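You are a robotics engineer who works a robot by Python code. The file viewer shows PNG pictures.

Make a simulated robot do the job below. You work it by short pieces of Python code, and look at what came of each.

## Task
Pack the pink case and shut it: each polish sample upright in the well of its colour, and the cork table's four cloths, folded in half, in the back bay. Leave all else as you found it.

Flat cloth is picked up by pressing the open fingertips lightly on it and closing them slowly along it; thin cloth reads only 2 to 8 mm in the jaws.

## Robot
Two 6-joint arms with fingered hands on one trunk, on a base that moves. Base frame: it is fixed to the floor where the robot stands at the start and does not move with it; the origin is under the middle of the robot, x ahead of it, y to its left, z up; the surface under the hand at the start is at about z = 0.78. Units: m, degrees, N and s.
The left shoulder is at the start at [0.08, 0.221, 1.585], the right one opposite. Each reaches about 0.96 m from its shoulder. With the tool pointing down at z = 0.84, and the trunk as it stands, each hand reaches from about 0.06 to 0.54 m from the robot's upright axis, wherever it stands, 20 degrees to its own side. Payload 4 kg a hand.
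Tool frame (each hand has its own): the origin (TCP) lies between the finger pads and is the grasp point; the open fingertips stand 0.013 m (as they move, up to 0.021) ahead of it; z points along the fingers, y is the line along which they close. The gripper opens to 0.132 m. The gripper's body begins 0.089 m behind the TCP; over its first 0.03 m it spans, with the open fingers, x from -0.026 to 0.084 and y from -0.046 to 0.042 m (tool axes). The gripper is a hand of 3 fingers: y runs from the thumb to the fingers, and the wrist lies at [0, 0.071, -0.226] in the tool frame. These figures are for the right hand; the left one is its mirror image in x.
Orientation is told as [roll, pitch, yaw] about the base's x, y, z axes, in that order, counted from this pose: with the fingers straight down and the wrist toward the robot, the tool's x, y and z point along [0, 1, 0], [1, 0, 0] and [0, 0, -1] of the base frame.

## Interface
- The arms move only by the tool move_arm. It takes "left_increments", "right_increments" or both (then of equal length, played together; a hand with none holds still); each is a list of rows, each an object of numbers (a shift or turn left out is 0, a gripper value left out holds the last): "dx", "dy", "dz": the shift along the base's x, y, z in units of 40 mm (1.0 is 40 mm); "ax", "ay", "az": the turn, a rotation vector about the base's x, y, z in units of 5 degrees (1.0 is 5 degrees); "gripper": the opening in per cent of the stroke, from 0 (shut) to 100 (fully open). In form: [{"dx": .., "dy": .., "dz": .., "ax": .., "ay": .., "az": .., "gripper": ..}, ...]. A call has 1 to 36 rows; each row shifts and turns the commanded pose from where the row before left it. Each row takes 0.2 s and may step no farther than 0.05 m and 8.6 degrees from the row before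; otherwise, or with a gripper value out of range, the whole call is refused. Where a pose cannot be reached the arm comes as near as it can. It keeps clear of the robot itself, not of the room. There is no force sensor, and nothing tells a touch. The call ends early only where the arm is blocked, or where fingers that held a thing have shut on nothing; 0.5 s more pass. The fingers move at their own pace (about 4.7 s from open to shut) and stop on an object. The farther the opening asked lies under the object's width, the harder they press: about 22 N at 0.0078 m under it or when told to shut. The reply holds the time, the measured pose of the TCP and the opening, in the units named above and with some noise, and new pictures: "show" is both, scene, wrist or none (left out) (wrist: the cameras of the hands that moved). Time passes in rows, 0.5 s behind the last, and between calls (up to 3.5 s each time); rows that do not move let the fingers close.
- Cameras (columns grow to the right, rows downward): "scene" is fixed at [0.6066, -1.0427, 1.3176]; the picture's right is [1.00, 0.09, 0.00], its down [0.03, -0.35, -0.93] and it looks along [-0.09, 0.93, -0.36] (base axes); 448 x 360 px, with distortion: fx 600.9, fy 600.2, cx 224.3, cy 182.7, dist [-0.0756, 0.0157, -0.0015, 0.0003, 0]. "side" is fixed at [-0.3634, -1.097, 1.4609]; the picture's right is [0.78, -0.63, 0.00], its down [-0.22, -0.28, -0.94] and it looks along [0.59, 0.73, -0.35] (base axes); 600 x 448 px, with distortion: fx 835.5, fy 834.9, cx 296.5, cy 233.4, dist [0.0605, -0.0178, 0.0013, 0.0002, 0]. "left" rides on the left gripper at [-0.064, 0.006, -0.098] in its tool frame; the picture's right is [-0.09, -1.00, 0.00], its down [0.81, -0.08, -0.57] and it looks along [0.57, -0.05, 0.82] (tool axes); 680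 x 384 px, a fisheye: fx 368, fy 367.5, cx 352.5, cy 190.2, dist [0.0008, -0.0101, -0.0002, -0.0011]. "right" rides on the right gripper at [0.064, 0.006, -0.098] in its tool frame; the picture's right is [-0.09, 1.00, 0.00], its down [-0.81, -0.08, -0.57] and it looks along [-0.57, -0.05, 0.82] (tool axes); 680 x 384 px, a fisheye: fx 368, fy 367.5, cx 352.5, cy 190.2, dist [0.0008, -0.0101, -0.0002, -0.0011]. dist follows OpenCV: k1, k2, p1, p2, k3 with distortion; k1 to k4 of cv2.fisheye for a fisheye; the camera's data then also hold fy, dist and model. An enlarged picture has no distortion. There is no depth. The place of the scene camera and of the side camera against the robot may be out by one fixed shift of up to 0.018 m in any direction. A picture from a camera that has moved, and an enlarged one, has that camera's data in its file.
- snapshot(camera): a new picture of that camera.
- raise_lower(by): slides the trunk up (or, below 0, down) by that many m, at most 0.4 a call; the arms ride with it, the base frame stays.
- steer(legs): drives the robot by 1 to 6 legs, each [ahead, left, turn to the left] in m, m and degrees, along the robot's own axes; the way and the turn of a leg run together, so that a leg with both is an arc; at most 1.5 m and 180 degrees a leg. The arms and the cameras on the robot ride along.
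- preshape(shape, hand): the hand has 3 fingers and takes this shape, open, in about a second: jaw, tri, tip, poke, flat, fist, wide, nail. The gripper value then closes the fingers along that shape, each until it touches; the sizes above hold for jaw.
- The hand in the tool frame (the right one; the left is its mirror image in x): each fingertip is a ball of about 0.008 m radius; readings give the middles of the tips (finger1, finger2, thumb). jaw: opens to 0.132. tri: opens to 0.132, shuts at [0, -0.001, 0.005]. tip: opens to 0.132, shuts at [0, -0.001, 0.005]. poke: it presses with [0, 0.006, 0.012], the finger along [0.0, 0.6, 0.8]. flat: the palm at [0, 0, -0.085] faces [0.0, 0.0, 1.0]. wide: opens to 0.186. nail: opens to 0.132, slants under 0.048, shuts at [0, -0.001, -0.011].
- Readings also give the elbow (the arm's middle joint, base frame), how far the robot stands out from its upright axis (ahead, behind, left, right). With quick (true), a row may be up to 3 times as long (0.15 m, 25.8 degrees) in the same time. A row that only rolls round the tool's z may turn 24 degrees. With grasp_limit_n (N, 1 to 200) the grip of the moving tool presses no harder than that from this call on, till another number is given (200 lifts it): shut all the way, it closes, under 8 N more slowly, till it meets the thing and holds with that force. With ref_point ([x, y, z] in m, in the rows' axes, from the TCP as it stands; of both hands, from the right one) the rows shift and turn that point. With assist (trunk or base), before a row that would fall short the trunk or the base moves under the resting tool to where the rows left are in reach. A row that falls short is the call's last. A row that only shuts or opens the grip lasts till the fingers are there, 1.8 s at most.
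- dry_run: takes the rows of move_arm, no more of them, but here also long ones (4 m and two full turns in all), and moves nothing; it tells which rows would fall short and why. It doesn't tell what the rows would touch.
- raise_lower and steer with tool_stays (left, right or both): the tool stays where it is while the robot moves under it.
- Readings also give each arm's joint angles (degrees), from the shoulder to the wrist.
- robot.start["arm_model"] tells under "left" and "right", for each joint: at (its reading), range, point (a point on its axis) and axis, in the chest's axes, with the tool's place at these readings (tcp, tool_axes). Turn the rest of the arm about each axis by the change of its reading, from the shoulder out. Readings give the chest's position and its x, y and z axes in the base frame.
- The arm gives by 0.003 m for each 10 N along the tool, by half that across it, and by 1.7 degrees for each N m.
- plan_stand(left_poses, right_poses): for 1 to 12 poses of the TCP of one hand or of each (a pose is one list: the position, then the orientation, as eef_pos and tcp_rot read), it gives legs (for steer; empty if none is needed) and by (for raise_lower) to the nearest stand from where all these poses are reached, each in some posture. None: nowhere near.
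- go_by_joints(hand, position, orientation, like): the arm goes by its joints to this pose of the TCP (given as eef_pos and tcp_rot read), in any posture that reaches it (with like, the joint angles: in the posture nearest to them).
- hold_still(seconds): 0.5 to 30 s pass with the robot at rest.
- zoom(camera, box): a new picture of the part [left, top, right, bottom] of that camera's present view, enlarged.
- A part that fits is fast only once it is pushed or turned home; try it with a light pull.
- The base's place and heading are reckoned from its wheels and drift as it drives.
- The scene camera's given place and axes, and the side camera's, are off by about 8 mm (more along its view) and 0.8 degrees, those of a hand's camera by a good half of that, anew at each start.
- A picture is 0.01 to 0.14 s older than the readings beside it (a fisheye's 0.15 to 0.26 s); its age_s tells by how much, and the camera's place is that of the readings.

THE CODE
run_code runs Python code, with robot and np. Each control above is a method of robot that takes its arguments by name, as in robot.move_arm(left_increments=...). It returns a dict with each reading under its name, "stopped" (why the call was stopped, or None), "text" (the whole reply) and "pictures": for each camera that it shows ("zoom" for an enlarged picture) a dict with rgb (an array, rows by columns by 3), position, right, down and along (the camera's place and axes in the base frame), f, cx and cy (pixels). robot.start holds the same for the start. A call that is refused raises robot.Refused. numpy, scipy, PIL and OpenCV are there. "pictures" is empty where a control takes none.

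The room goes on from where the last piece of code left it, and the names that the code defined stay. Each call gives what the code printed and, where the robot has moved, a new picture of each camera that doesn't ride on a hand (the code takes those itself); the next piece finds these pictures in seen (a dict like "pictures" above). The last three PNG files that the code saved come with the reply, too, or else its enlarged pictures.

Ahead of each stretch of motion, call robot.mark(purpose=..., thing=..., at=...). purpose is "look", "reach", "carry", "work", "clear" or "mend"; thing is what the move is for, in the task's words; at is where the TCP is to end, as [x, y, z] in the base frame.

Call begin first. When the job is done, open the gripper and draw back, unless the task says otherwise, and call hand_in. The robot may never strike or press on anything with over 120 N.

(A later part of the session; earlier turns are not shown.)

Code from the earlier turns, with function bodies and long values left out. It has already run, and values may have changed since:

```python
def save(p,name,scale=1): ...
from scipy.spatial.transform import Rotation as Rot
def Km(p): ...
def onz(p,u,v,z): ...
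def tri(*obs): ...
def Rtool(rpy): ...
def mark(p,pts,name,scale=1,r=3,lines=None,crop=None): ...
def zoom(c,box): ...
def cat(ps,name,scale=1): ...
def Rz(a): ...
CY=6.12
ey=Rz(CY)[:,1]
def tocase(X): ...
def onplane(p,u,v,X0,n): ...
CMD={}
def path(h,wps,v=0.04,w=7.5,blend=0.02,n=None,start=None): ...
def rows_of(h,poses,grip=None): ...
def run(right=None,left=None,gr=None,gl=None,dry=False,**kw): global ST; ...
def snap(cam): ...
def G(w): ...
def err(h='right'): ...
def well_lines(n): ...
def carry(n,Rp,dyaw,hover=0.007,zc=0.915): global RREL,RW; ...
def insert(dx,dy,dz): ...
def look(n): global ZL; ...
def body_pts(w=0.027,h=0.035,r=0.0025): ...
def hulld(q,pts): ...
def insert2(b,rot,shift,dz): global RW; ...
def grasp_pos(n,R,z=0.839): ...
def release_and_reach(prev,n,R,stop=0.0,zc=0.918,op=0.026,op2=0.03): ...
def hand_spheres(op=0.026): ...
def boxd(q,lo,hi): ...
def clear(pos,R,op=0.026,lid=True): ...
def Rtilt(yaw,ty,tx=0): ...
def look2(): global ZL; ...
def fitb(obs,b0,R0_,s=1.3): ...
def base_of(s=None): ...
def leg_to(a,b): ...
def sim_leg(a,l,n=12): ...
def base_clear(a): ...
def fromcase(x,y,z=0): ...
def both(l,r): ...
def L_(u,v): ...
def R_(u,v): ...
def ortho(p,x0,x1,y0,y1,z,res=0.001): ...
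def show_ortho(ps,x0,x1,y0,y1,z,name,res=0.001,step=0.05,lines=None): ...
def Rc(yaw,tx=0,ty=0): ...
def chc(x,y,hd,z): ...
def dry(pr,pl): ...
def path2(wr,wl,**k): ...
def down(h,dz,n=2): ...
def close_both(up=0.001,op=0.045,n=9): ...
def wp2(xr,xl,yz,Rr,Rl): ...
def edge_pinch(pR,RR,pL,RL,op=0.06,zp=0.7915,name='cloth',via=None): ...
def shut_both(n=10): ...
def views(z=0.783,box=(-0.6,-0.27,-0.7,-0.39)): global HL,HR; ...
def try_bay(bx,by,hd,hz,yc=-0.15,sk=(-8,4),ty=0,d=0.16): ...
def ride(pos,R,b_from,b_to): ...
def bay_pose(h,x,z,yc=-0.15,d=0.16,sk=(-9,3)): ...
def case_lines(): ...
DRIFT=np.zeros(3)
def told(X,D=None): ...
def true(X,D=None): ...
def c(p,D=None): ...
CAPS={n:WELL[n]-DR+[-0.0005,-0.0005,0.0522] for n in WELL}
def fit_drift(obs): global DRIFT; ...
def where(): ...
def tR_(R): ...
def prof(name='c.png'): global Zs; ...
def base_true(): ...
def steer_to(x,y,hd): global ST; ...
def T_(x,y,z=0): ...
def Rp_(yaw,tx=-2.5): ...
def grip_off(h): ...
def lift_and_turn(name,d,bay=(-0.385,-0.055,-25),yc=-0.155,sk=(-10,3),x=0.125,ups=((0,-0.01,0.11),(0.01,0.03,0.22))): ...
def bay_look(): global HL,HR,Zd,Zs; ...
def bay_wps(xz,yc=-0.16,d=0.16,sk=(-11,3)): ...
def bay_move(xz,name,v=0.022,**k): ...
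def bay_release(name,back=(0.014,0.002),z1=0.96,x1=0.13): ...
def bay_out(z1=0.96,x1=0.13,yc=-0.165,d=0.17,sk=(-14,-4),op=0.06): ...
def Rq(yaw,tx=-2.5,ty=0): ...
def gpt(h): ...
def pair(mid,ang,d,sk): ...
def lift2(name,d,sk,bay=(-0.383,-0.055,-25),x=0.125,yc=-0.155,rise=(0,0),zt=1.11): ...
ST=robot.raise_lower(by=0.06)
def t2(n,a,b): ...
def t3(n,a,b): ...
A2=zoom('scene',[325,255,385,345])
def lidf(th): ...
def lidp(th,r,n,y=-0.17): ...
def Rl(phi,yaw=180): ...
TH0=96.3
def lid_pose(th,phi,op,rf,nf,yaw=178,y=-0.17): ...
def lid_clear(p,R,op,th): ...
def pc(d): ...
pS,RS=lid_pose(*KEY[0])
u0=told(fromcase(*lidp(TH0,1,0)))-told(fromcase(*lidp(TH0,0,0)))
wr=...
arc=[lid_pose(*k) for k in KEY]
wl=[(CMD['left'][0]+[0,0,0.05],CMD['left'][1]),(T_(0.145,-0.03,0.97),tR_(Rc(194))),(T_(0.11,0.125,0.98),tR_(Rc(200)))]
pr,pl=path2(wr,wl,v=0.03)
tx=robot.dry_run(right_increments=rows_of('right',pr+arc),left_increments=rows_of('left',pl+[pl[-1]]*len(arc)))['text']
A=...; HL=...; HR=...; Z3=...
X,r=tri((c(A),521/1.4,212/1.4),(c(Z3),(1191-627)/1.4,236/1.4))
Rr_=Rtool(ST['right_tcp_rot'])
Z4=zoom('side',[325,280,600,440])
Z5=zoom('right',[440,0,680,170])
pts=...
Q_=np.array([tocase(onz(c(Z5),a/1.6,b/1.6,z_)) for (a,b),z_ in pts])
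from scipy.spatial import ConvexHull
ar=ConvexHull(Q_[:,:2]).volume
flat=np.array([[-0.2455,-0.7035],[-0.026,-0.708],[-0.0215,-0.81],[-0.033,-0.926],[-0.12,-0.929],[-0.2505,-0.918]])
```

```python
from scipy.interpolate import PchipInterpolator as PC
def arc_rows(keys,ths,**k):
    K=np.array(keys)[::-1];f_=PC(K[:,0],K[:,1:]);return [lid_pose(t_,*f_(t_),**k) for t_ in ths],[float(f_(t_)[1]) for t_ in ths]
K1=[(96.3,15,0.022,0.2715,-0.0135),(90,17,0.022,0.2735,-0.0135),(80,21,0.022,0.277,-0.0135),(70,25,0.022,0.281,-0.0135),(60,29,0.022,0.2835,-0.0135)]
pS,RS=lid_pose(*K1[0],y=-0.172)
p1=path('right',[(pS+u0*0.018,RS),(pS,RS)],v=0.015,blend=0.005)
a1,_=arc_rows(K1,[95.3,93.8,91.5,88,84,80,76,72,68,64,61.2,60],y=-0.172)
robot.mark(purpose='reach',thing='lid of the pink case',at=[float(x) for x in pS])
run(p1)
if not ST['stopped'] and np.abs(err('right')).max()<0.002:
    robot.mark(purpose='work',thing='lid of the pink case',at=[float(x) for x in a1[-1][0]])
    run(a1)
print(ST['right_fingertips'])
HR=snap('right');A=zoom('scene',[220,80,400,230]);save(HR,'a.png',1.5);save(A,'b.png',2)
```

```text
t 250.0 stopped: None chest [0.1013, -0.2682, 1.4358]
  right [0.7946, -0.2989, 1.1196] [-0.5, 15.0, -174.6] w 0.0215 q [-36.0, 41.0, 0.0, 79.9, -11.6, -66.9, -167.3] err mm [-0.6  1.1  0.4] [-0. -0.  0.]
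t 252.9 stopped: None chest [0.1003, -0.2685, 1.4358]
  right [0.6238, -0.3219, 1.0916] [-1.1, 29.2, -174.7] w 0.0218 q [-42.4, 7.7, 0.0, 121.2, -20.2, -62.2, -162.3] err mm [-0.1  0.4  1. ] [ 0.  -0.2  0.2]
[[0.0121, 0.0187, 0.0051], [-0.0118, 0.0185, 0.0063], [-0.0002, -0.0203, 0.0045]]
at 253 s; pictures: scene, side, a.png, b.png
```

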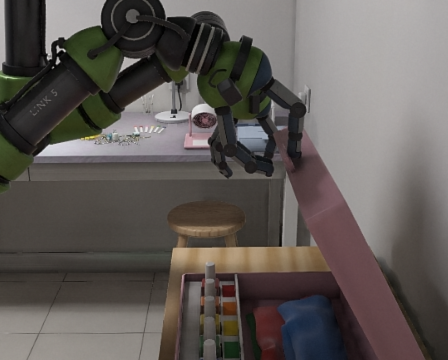

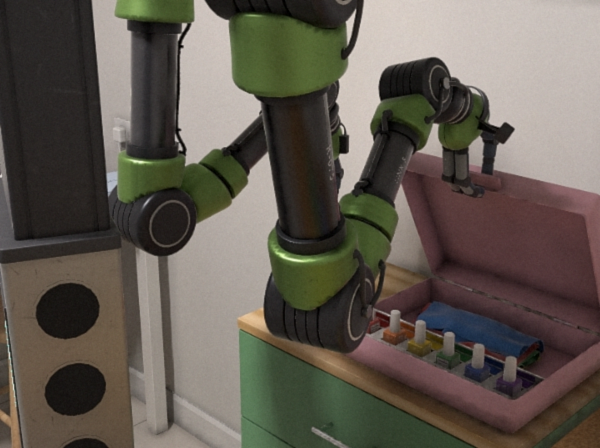

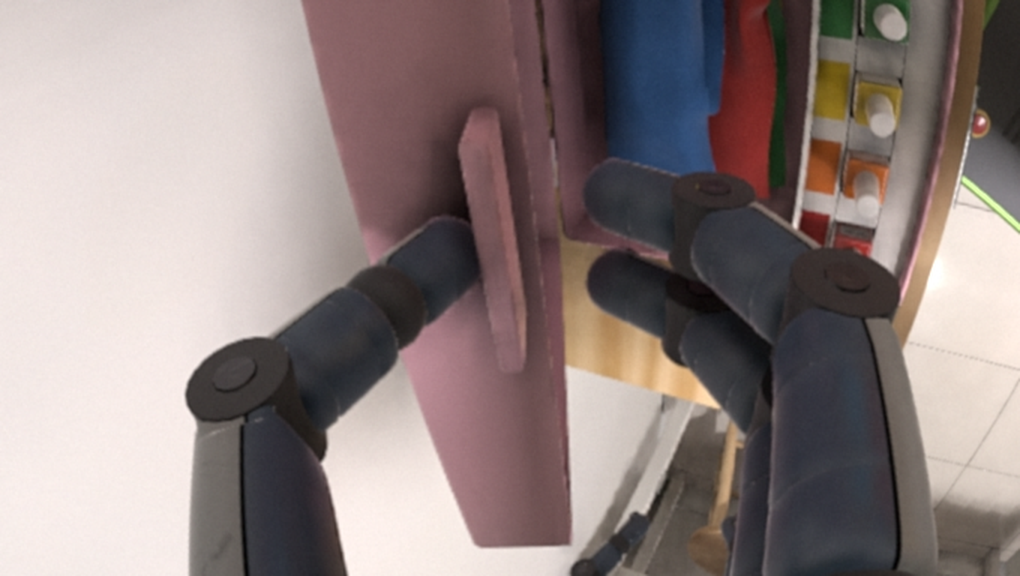

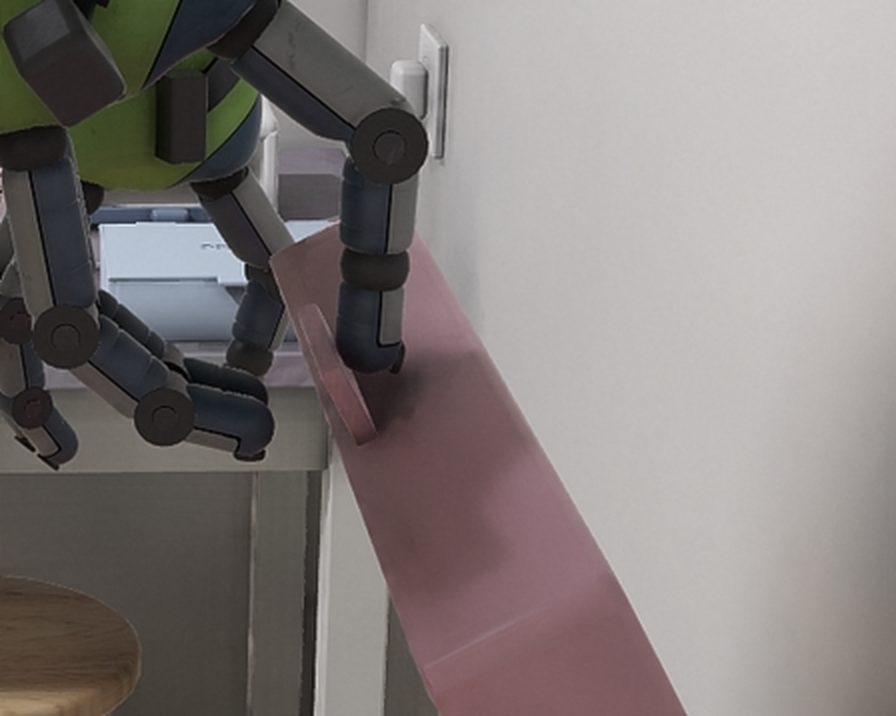

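```python
def cage(th,phi,op,rt,nt,psi=0,y=-0.172):
    """thumb tip's middle at (rt,nt); psi turns the hand about the lid's normal"""
    u_,n_=lidf(th);R=Rz(CY)@Rot.from_rotvec(n_*np.radians(psi)).as_matrix()@Rz(-CY)@Rl(phi,178)
    F=fromcase(*lidp(th,rt,nt,y));t=op/2+0.0085
    return told(F-R@np.array([0,-t,0.0045])),tR_(R)
Rr_=Rtool(ST['right_tcp_rot']);tp=[tocase(true(np.array(ST['right_eef_pos'])+Rr_@np.array(t_))) for t_ in ST['right_fingertips']]
X=tocase(onplane(c(A),338/2,372/2,fromcase(0,-0.2,0),ey));d_=X-lidp(0,0,0,-0.2);print('tab end',X,np.hypot(d_[0],d_[2]),np.degrees(np.arctan2(d_[2],-d_[0]))-1.5)
u_,n_=lidf(61)
for t_ in tp: d_=t_-lidp(0,0,0);print(round(d_@u_,4),round(d_@n_,4))
for psi in(0,12,24):
  for rho in(8,):
    ths=[55,50,45,40,35,30,25,20,15,10,5,0]
    rows=[cage(t_,90-t_-min(rho,(61-t_)*0.5),0.013,0.2845,0.0185,psi*min(1,(60-t_)/35)) for t_ in ths]
    print(psi,rho,robot.dry_run(right_increments=rows_of('right',rows))['text'][:330])
```

```text
tab end [ 0.1386 -0.2     1.1007] 0.29304672197525383 62.1967347685471
0.284 -0.0176
0.2828 -0.0166
0.2847 0.0218
0 8 every row is in reach
right fingertips at the last pose, as now bent (base frame): [[0.476, -0.351, 0.823], [0.474, -0.327, 0.823], [0.479, -0.34, 0.862]]
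12 8 right hand would fall short: row 12 (row 12: joint 4 at its end (1 is at the shoulder); short by 0.025 m and 5.0 degrees; another posture of the arm reaches the last pose; with assist the robot looks for a place from which the rows are in reach)
right fingertips at the last pose, as now bent (base frame): [[0.479, -0.351, 0.823]
24 8 right hand would fall short: row 6, 7, 12 (row 6: joint 6 at its end (1 is at the shoulder); short by 0.024 m and 6.0 degrees; another posture of the arm reaches the last pose; with assist the robot looks for a place from which the rows are in reach)
right fingertips at the last pose, as now bent (base frame): [[0.481, -0.351, 0
at 253 s; pictures: scene, side
```

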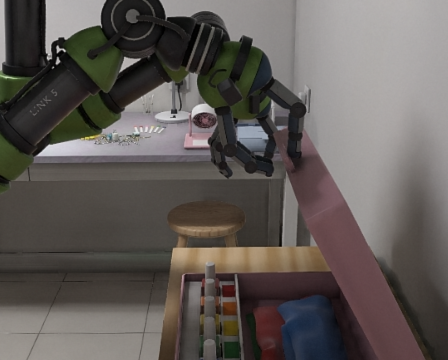

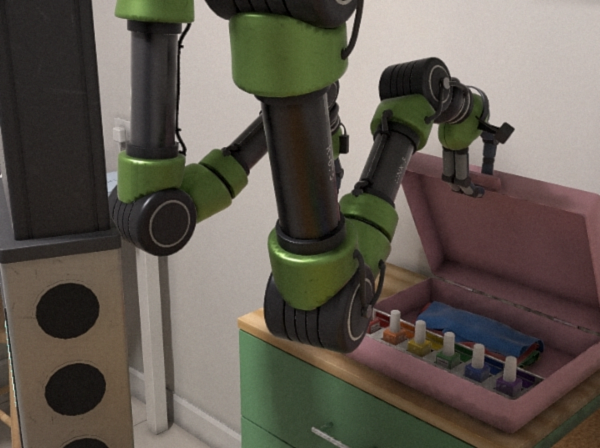

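```python
ths=[60.5,58,54.5,51,47.5,44,40.5,37,33.5,30,27,25]
ops=[0.018,0.014]+[0.014]*10
rows=[cage(t_,90-t_-min(5,(61.5-t_)*0.4),o_,0.2852,0.0185) for t_,o_ in zip(ths,ops)]
tx=robot.dry_run(right_increments=rows_of('right',rows))['text'];print(tx[:200])
if 'short' not in tx:
    robot.mark(purpose='work',thing='lid of the pink case',at=[float(x) for x in rows[-1][0]])
    run(rows,gr={0:G(0.014)})
print(ST['right_fingertips'])
HR=snap('right');A=zoom('scene',[120,170,300,320]);save(HR,'a.png',1.5);save(A,'b.png',2)
```

```text
every row is in reach
right fingertips at the last pose, as now bent (base frame): [[0.497, -0.348, 0.945], [0.495, -0.324, 0.945], [0.514, -0.335, 0.98]]
t 256.4 stopped: None chest [0.0992, -0.269, 1.4358]
  right [0.5009, -0.3362, 0.9642] [-3.9, 59.8, -177.2] w 0.0152 q [-58.1, -25.0, 0.0, 110.7, -112.2, -37.8, -67.6] err mm [-0.4  0.8  0.1] [ 0.2  0.2 -0.2]
[[0.0121, 0.0148, 0.0045], [-0.0118, 0.0155, 0.0052], [0.0002, -0.0157, 0.0039]]
at 256 s; pictures: scene, side, a.png, b.png
```

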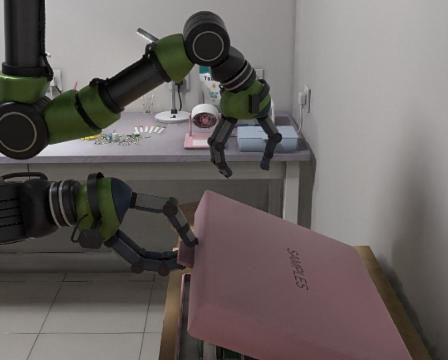

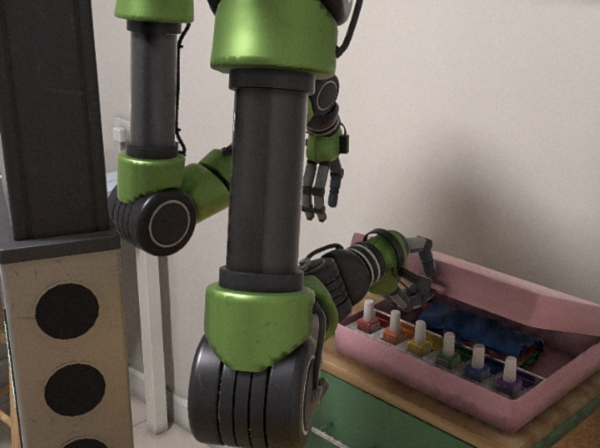

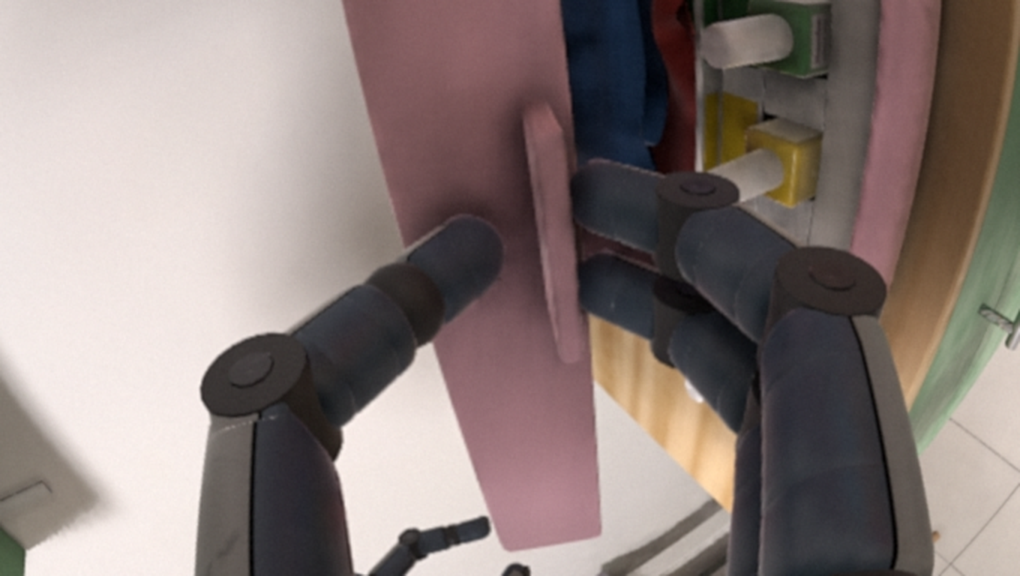

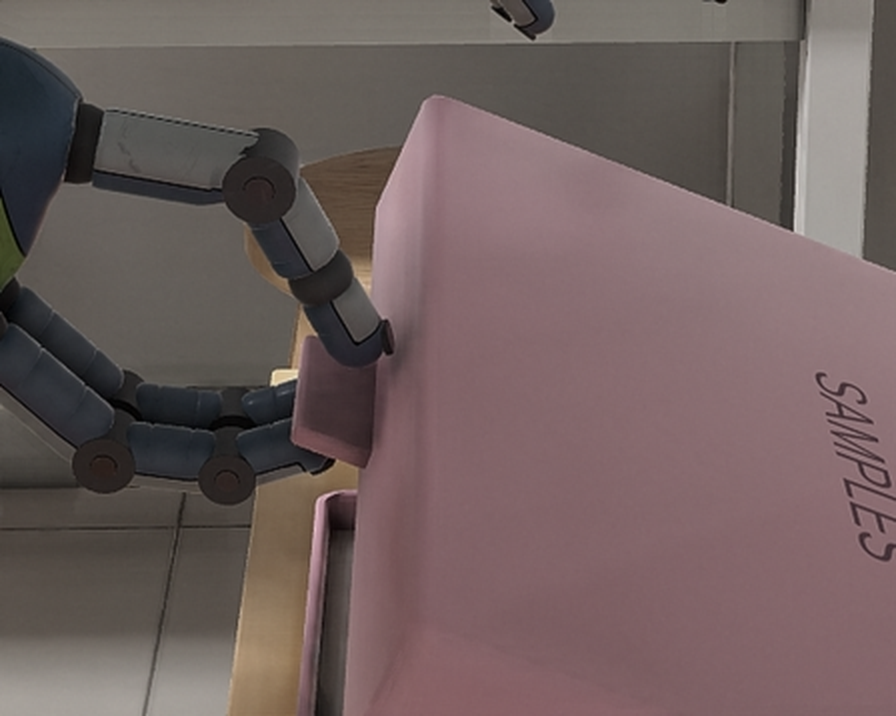

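```python
ths=[23.5,20.5,17.5,14.5,11.5,8.5,6,4,2.6,1.5,0.7]
rows=[cage(t_,90-t_-(5+(25-t_)*0.12),0.015,0.2845-(25-t_)*0.00004,0.0185) for t_ in ths]
print(pc(lid_clear(*rows[-1],0.015,0)))
pt_,Rt_=true(rows[-1][0]),Rz(-DRIFT[2])@rows[-1][1];Sx=hand_spheres(0.015);X=tocase(pt_+Sx[:,:3]@Rt_.T)
print('dresser',(boxd(X,np.array([-0.036,-0.36,0]),np.array([0.37,0.21,0.78]))-Sx[:,3]).min(),'finger tip',X[11],X[26])
tx=robot.dry_run(right_increments=rows_of('right',rows))['text'];print(tx[:300])
if 'short' not in tx:
    robot.mark(purpose='work',thing='lid of the pink case',at=[float(x) for x in rows[-1][0]])
    run(rows)
print(ST['right_fingertips'])
HR=snap('right');HL=snap('left');cat([HR,HL],'a.png',1.1);A=zoom('scene',[130,240,290,360]);Z3=zoom('side',[325,270,600,440]);cat([A,Z3],'b.png',1.5)
```

```text
wall 376 th_body 3 th_tab 2 f_body 10 f_tab 5 rest 82 case 10
dresser 0.02236679785160559 finger tip [-0.0191 -0.1829  0.8279] [-0.019  -0.1589  0.8287]
every row is in reach
right fingertips at the last pose, as now bent (base frame): [[0.477, -0.351, 0.829], [0.474, -0.327, 0.83], [0.48, -0.34, 0.86]]
t 259.1 stopped: None chest [0.0989, -0.2687, 1.4359]
  right [0.4729, -0.3398, 0.847] [-12.6, 81.5, 174.7] w 0.0148 q [-63.0, -12.7, 0.0, 62.0, -146.5, -81.3, -27.3] err mm [-0.8  0.8  2.2] [-0.1 -0.3  0. ]
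[[0.0121, 0.0148, 0.0045], [-0.0118, 0.0155, 0.0052], [0.0, -0.0178, 0.005]]
at 259 s; pictures: scene, side, a.png, b.png
```

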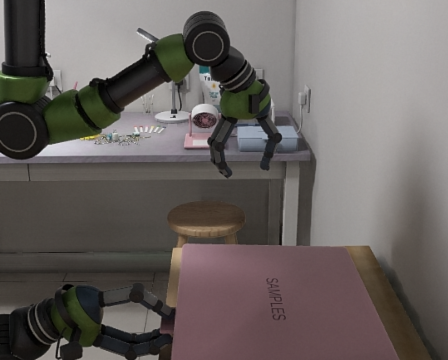

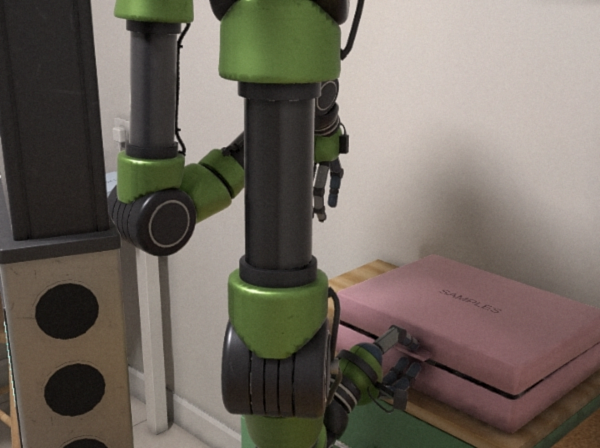

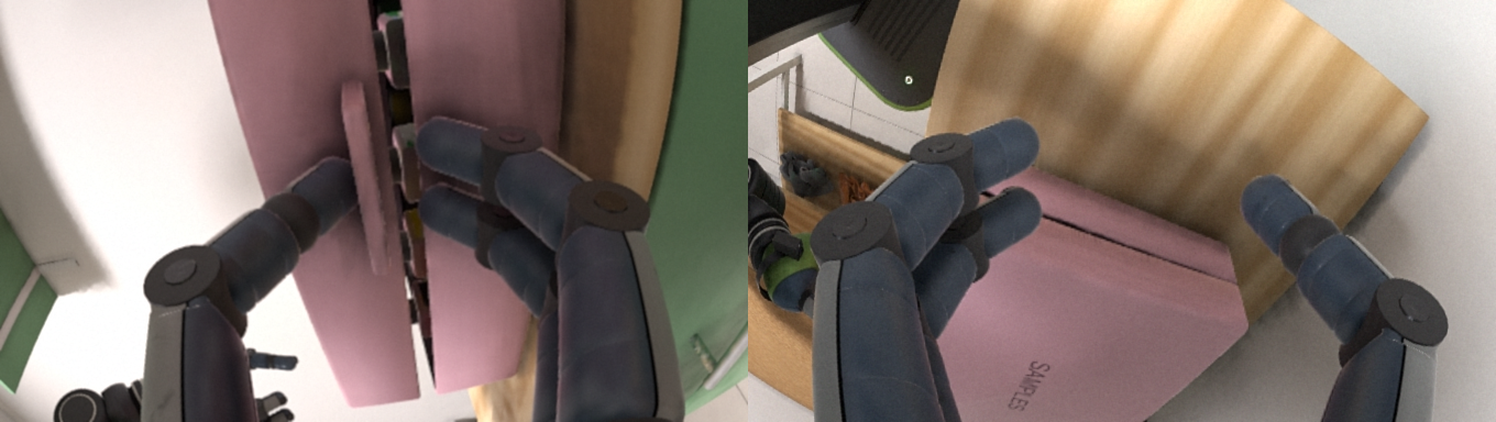

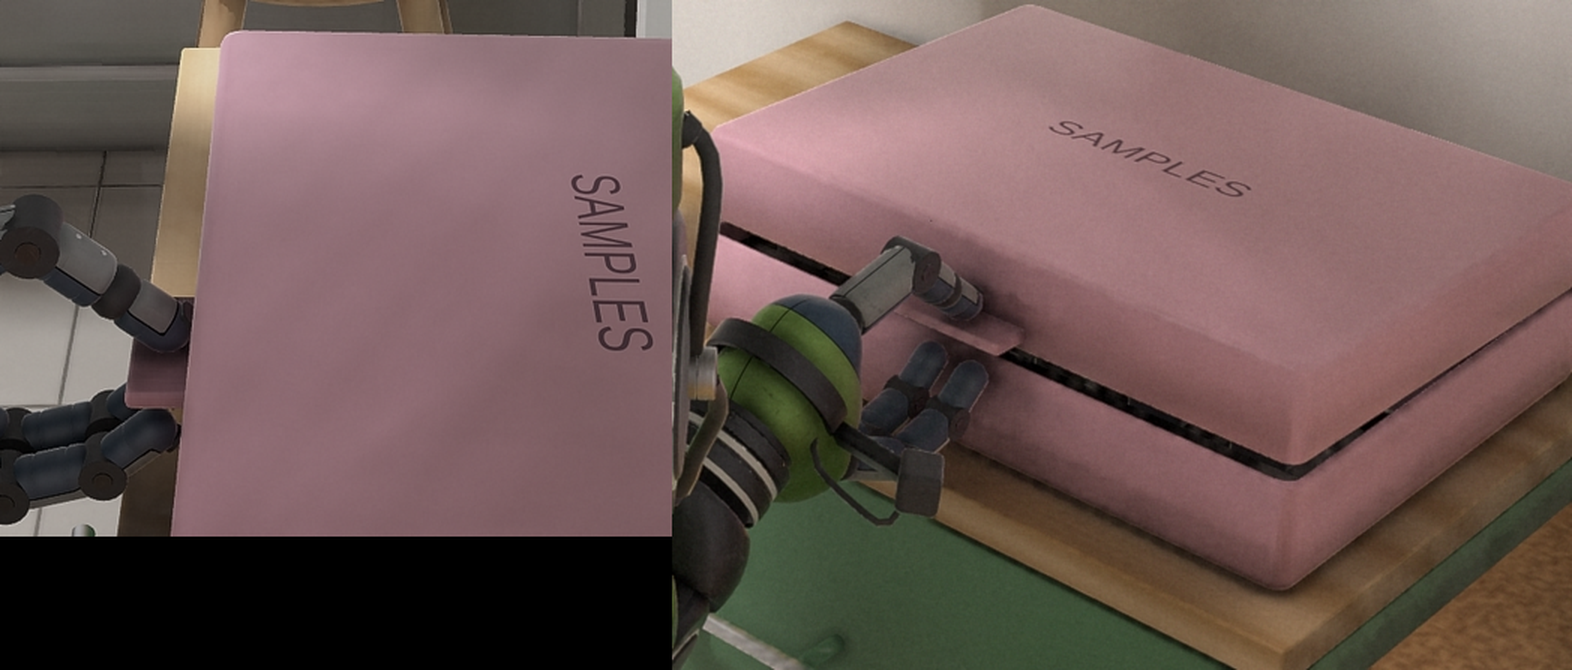

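```python
u_,n_=lidf(TH0)
for nm,(a,b) in dict(rim=(287,80),inner=(432,88),inner_up=(468,0)).items():
    X=tocase(onplane(c(A2),a/1.5,b/1.5,fromcase(0,-0.004,0),ey));d_=X-lidp(TH0,0,0);print(nm,X,'r',round(d_@u_,4),'n',round(d_@n_,4))
G1=zoom('side',[490,365,550,425]);G2=zoom('right',[290,0,450,160]);G3=zoom('side',[545,320,600,400]);cat([G1,G3],'a.png',1.3)
im=G2['rgb'].astype(float);G2b=dict(G2);G2b['rgb']=(255*(im/255)**0.55).astype(np.uint8);save(G2b,'b.png',1.5)
save(A2,'c.png',1.5)
```

```text
rim [ 0.271  -0.004   0.8416] r 0.0038 n 0.0021
inner [ 0.3127 -0.004   0.8383] r 0.0051 n 0.0439
inner_up [ 0.3207 -0.004   0.8661] r 0.0337 n 0.0488
at 259 s; pictures: a.png, b.png, c.png
```

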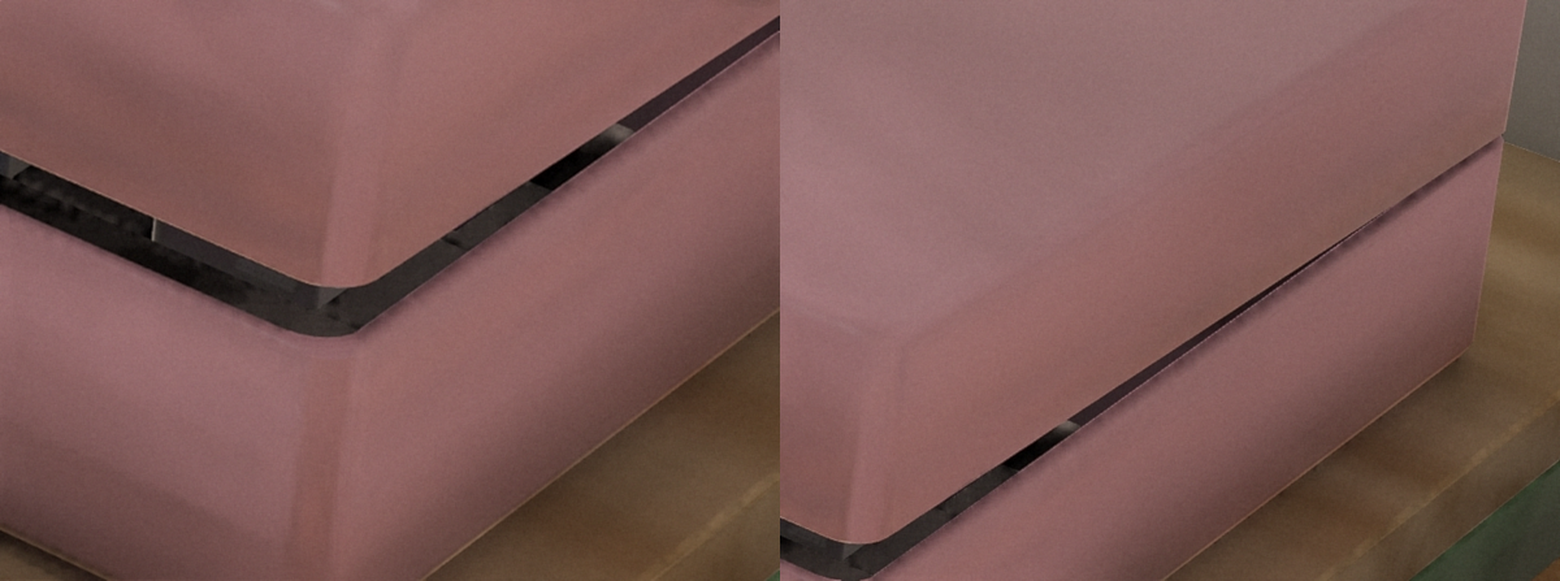

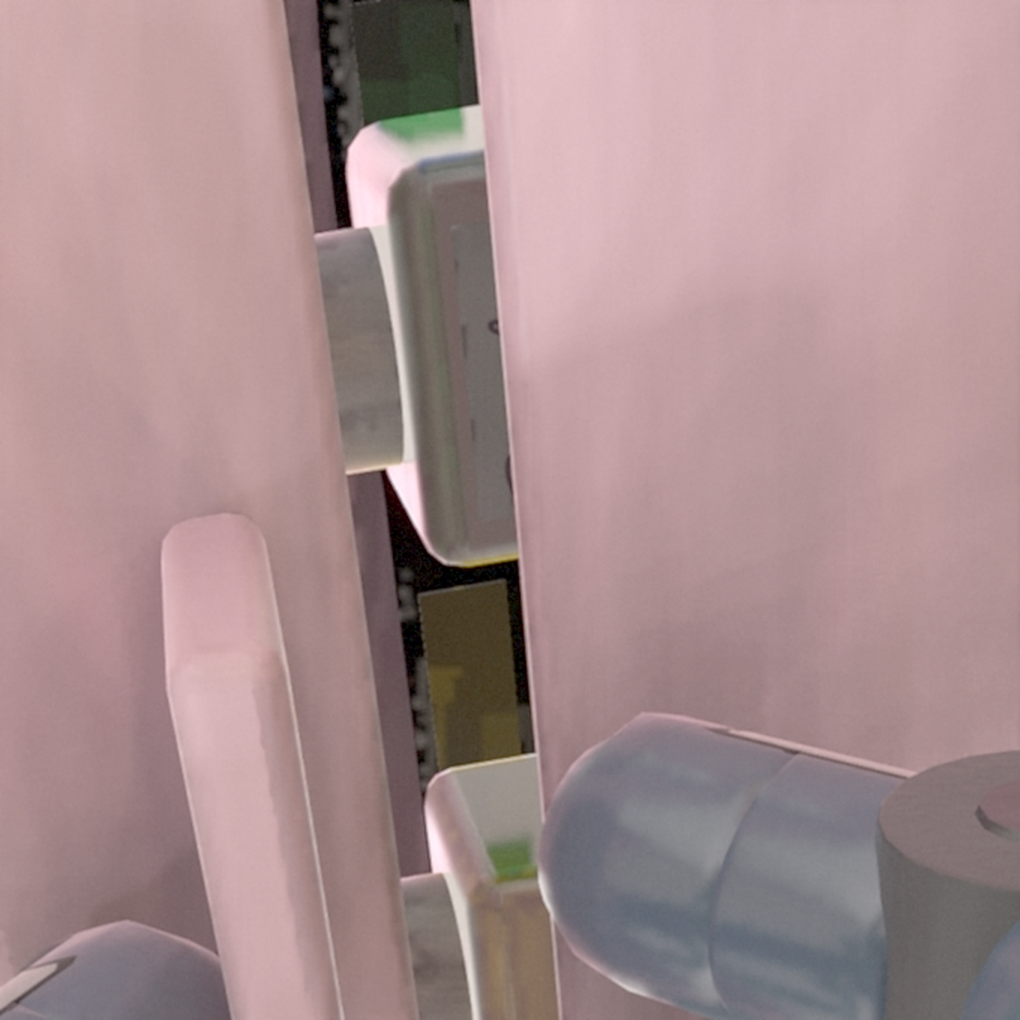

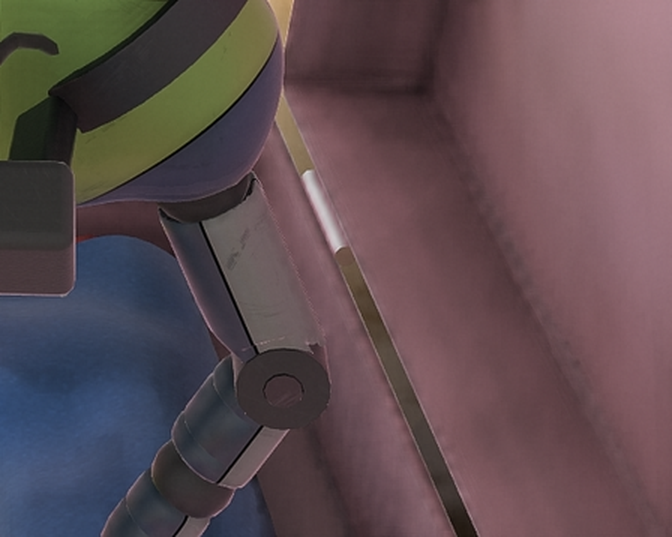

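```python
p,R=CMD['right'];rows=[(p+[0,0,-d_],R) for d_ in(0.0015,0.0032,0.005,0.007)]
robot.mark(purpose='work',thing='lid of the pink case',at=[float(x) for x in rows[-1][0]])
run(rows);print(ST['right_fingertips'])
HR=snap('right');G1=zoom('side',[490,365,550,425]);Z3=zoom('side',[325,270,600,440]);save(HR,'a.png',1.3);cat([G1,Z3],'b.png',1.3)
```

```text
t 260.2 stopped: None chest [0.099, -0.2687, 1.4359]
  right [0.4733, -0.3397, 0.8399] [-12.6, 81.5, 174.8] w 0.0148 q [-63.0, -11.7, 0.0, 59.3, -146.7, -82.6, -26.4] err mm [-0.4  0.9  2.1] [-0.1 -0.3  0.1]
[[0.0121, 0.0148, 0.0045], [-0.0118, 0.0155, 0.0052], [0.0002, -0.0157, 0.0043]]
at 260 s; pictures: scene, side, a.png, b.png
```

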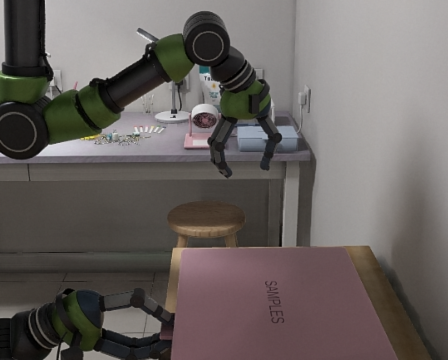

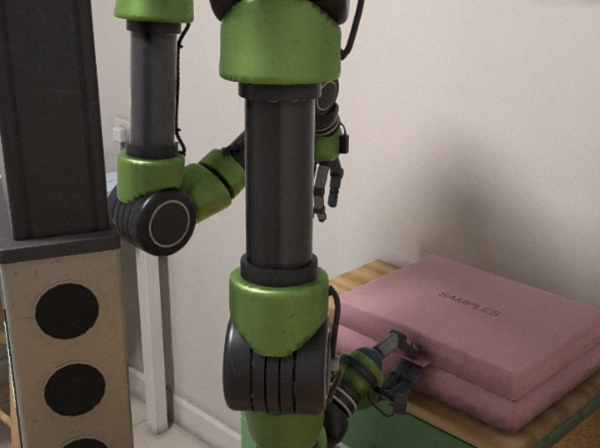

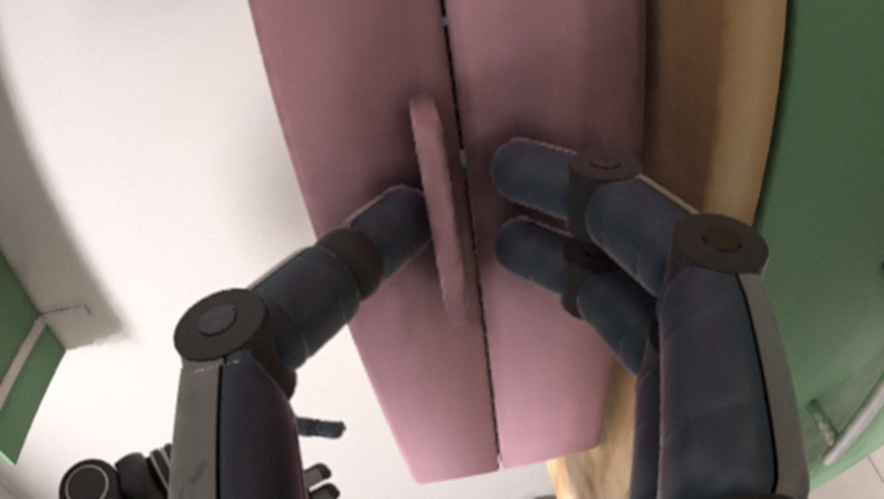

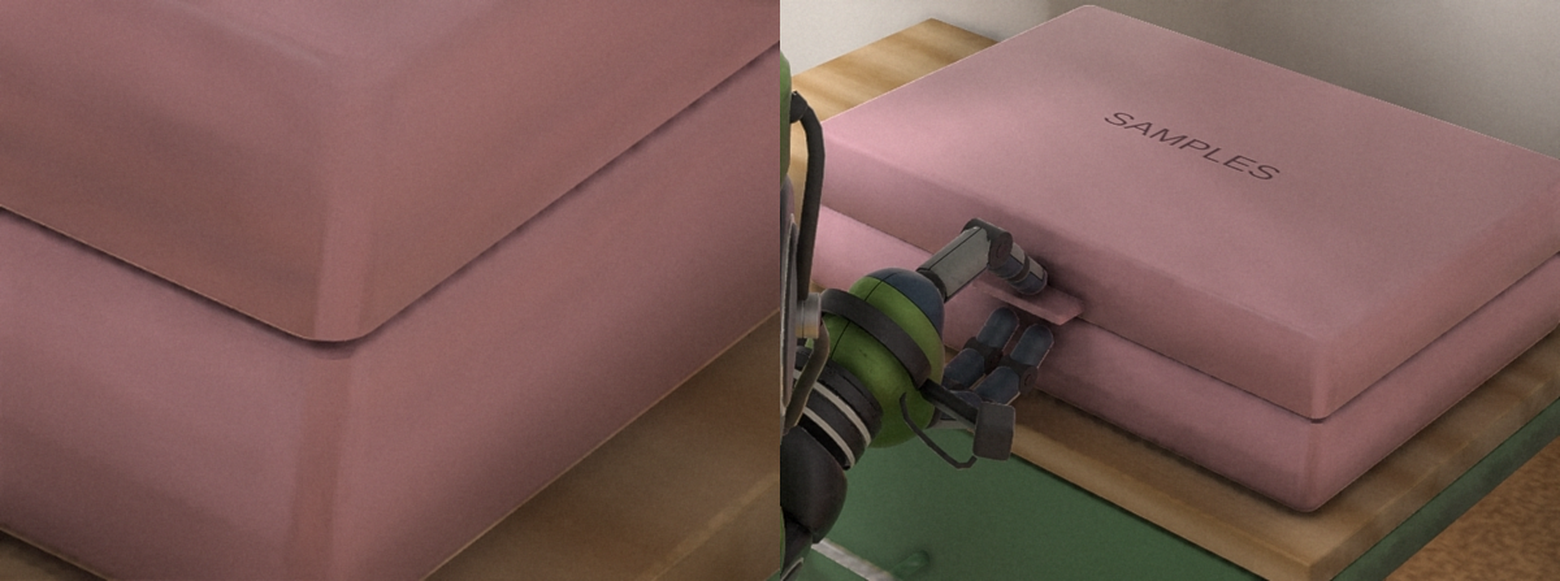

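```python
G3=zoom('side',[545,320,600,400]);G4=zoom('side',[505,330,600,410]);HL=snap('left');G5=zoom('left',[250,130,470,320]);cat([G4,G5],'a.png',1.2)
G2=zoom('right',[270,60,450,240]);save(G2,'b.png',1.4)
top=[fromcase(x_,y_,0.882) for x_ in(0,0.266) for y_ in(0,-0.339)]
Z3=zoom('side',[325,240,600,440]);mark(c(Z3),top+[fromcase(x_,y_,z_) for x_,y_ in((0,-0.339),(0.265,-0.339)) for z_ in(0.78,0.835)],'c.png',2)
```

```text
at 260 s; pictures: a.png, b.png, c.png
```

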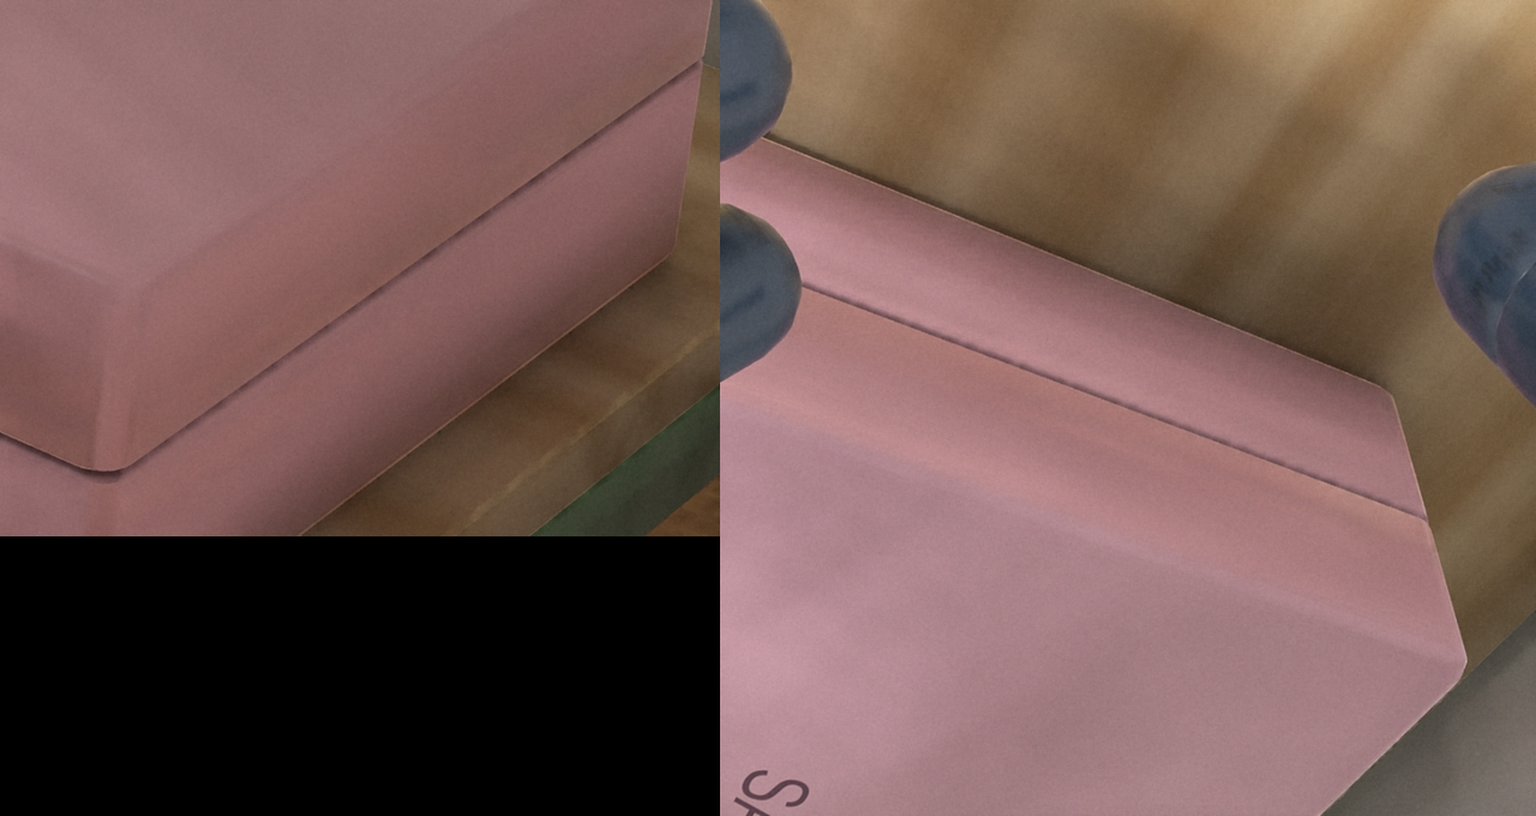

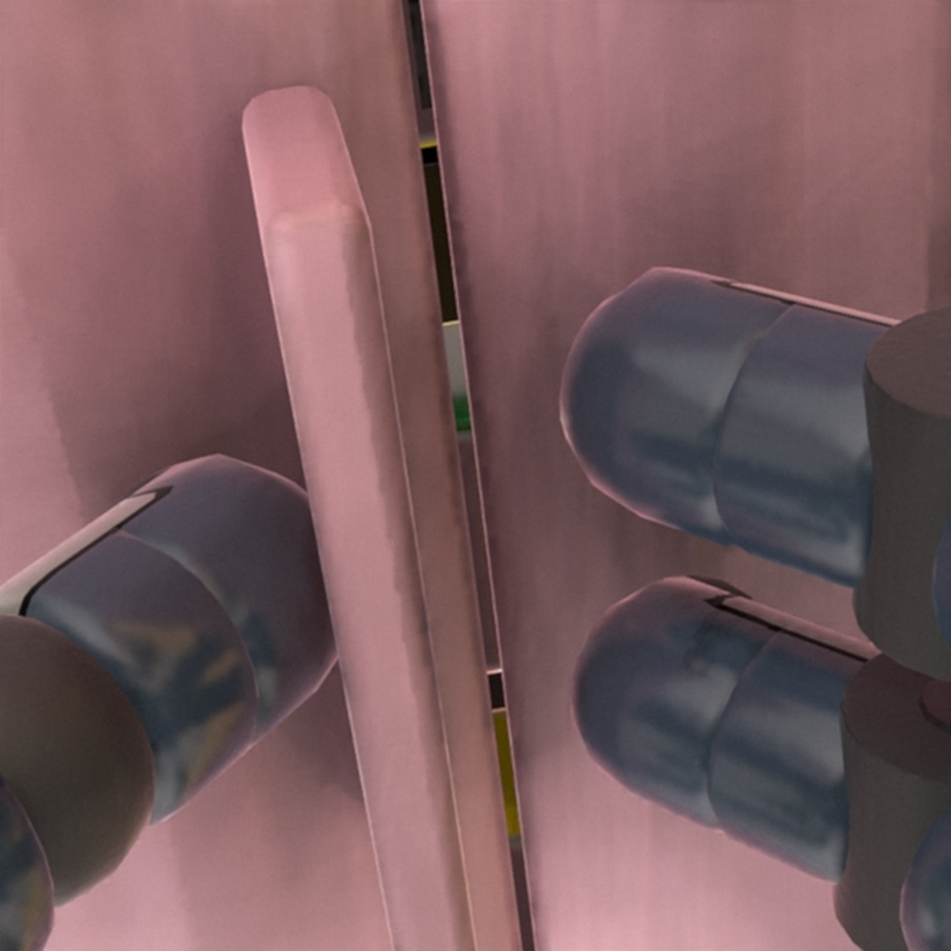

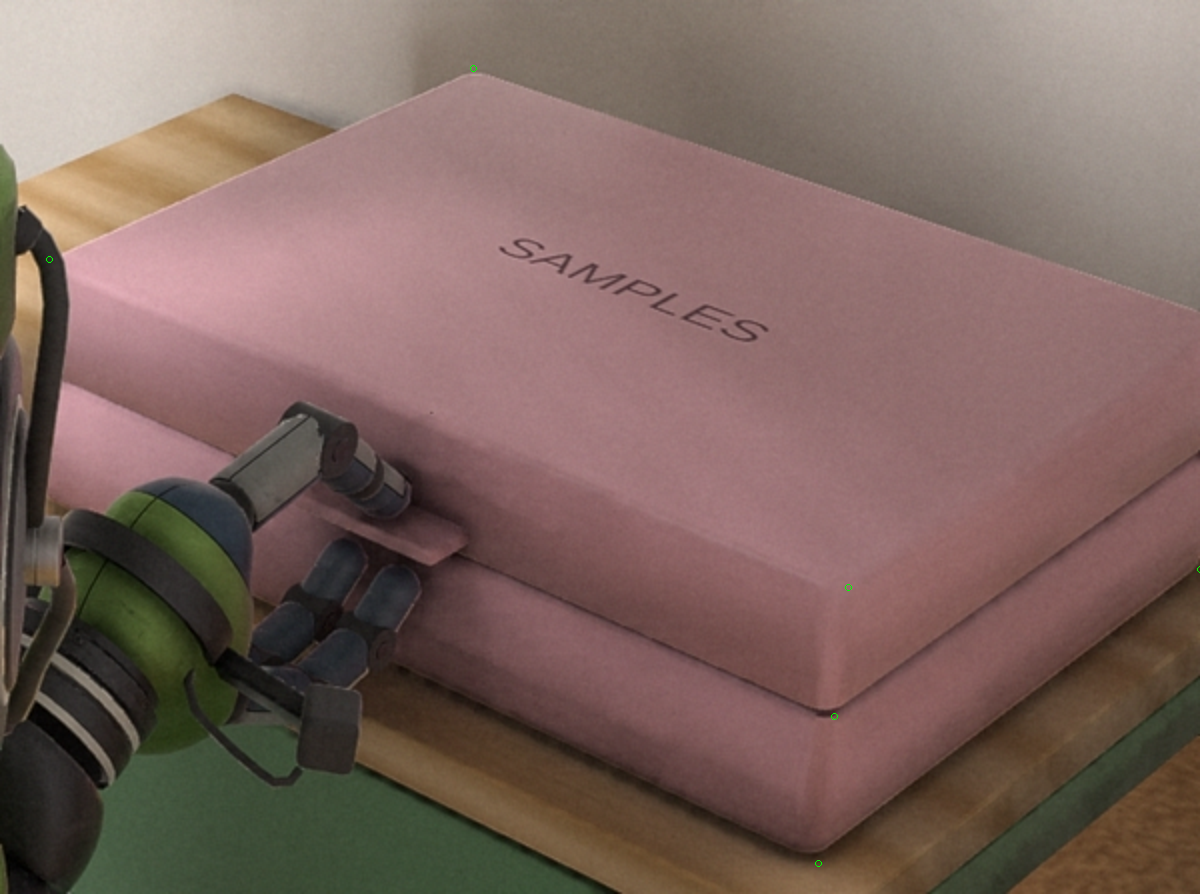

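```python
p,R=CMD['right'];rows=[(p+[0,0,d_],R) for d_ in(0.004,0.008,0.0102,0.0115)]
robot.mark(purpose='work',thing='lid of the pink case',at=[float(x) for x in rows[-1][0]])
run(rows);print(ST['right_fingertips'])
G2=zoom('right',[270,60,450,240]);save(G2,'a.png',1.4);G1=zoom('side',[490,365,550,425]);Z3=zoom('side',[325,270,600,440]);cat([G1,Z3],'b.png',1.3)
```

```text
t 261.6 stopped: None chest [0.0992, -0.2688, 1.4358]
  right [0.4735, -0.34, 0.8497] [-11.7, 81.2, 175.6] w 0.0152 q [-62.9, -13.3, 0.0, 63.4, -146.4, -80.3, -27.7] err mm [-0.2  0.6  0.4] [-0.2 -0.   0. ]
[[0.0121, 0.0148, 0.0045], [-0.0118, 0.0155, 0.0052], [0.0002, -0.0157, 0.0043]]
at 262 s; pictures: scene, side, a.png, b.png
```

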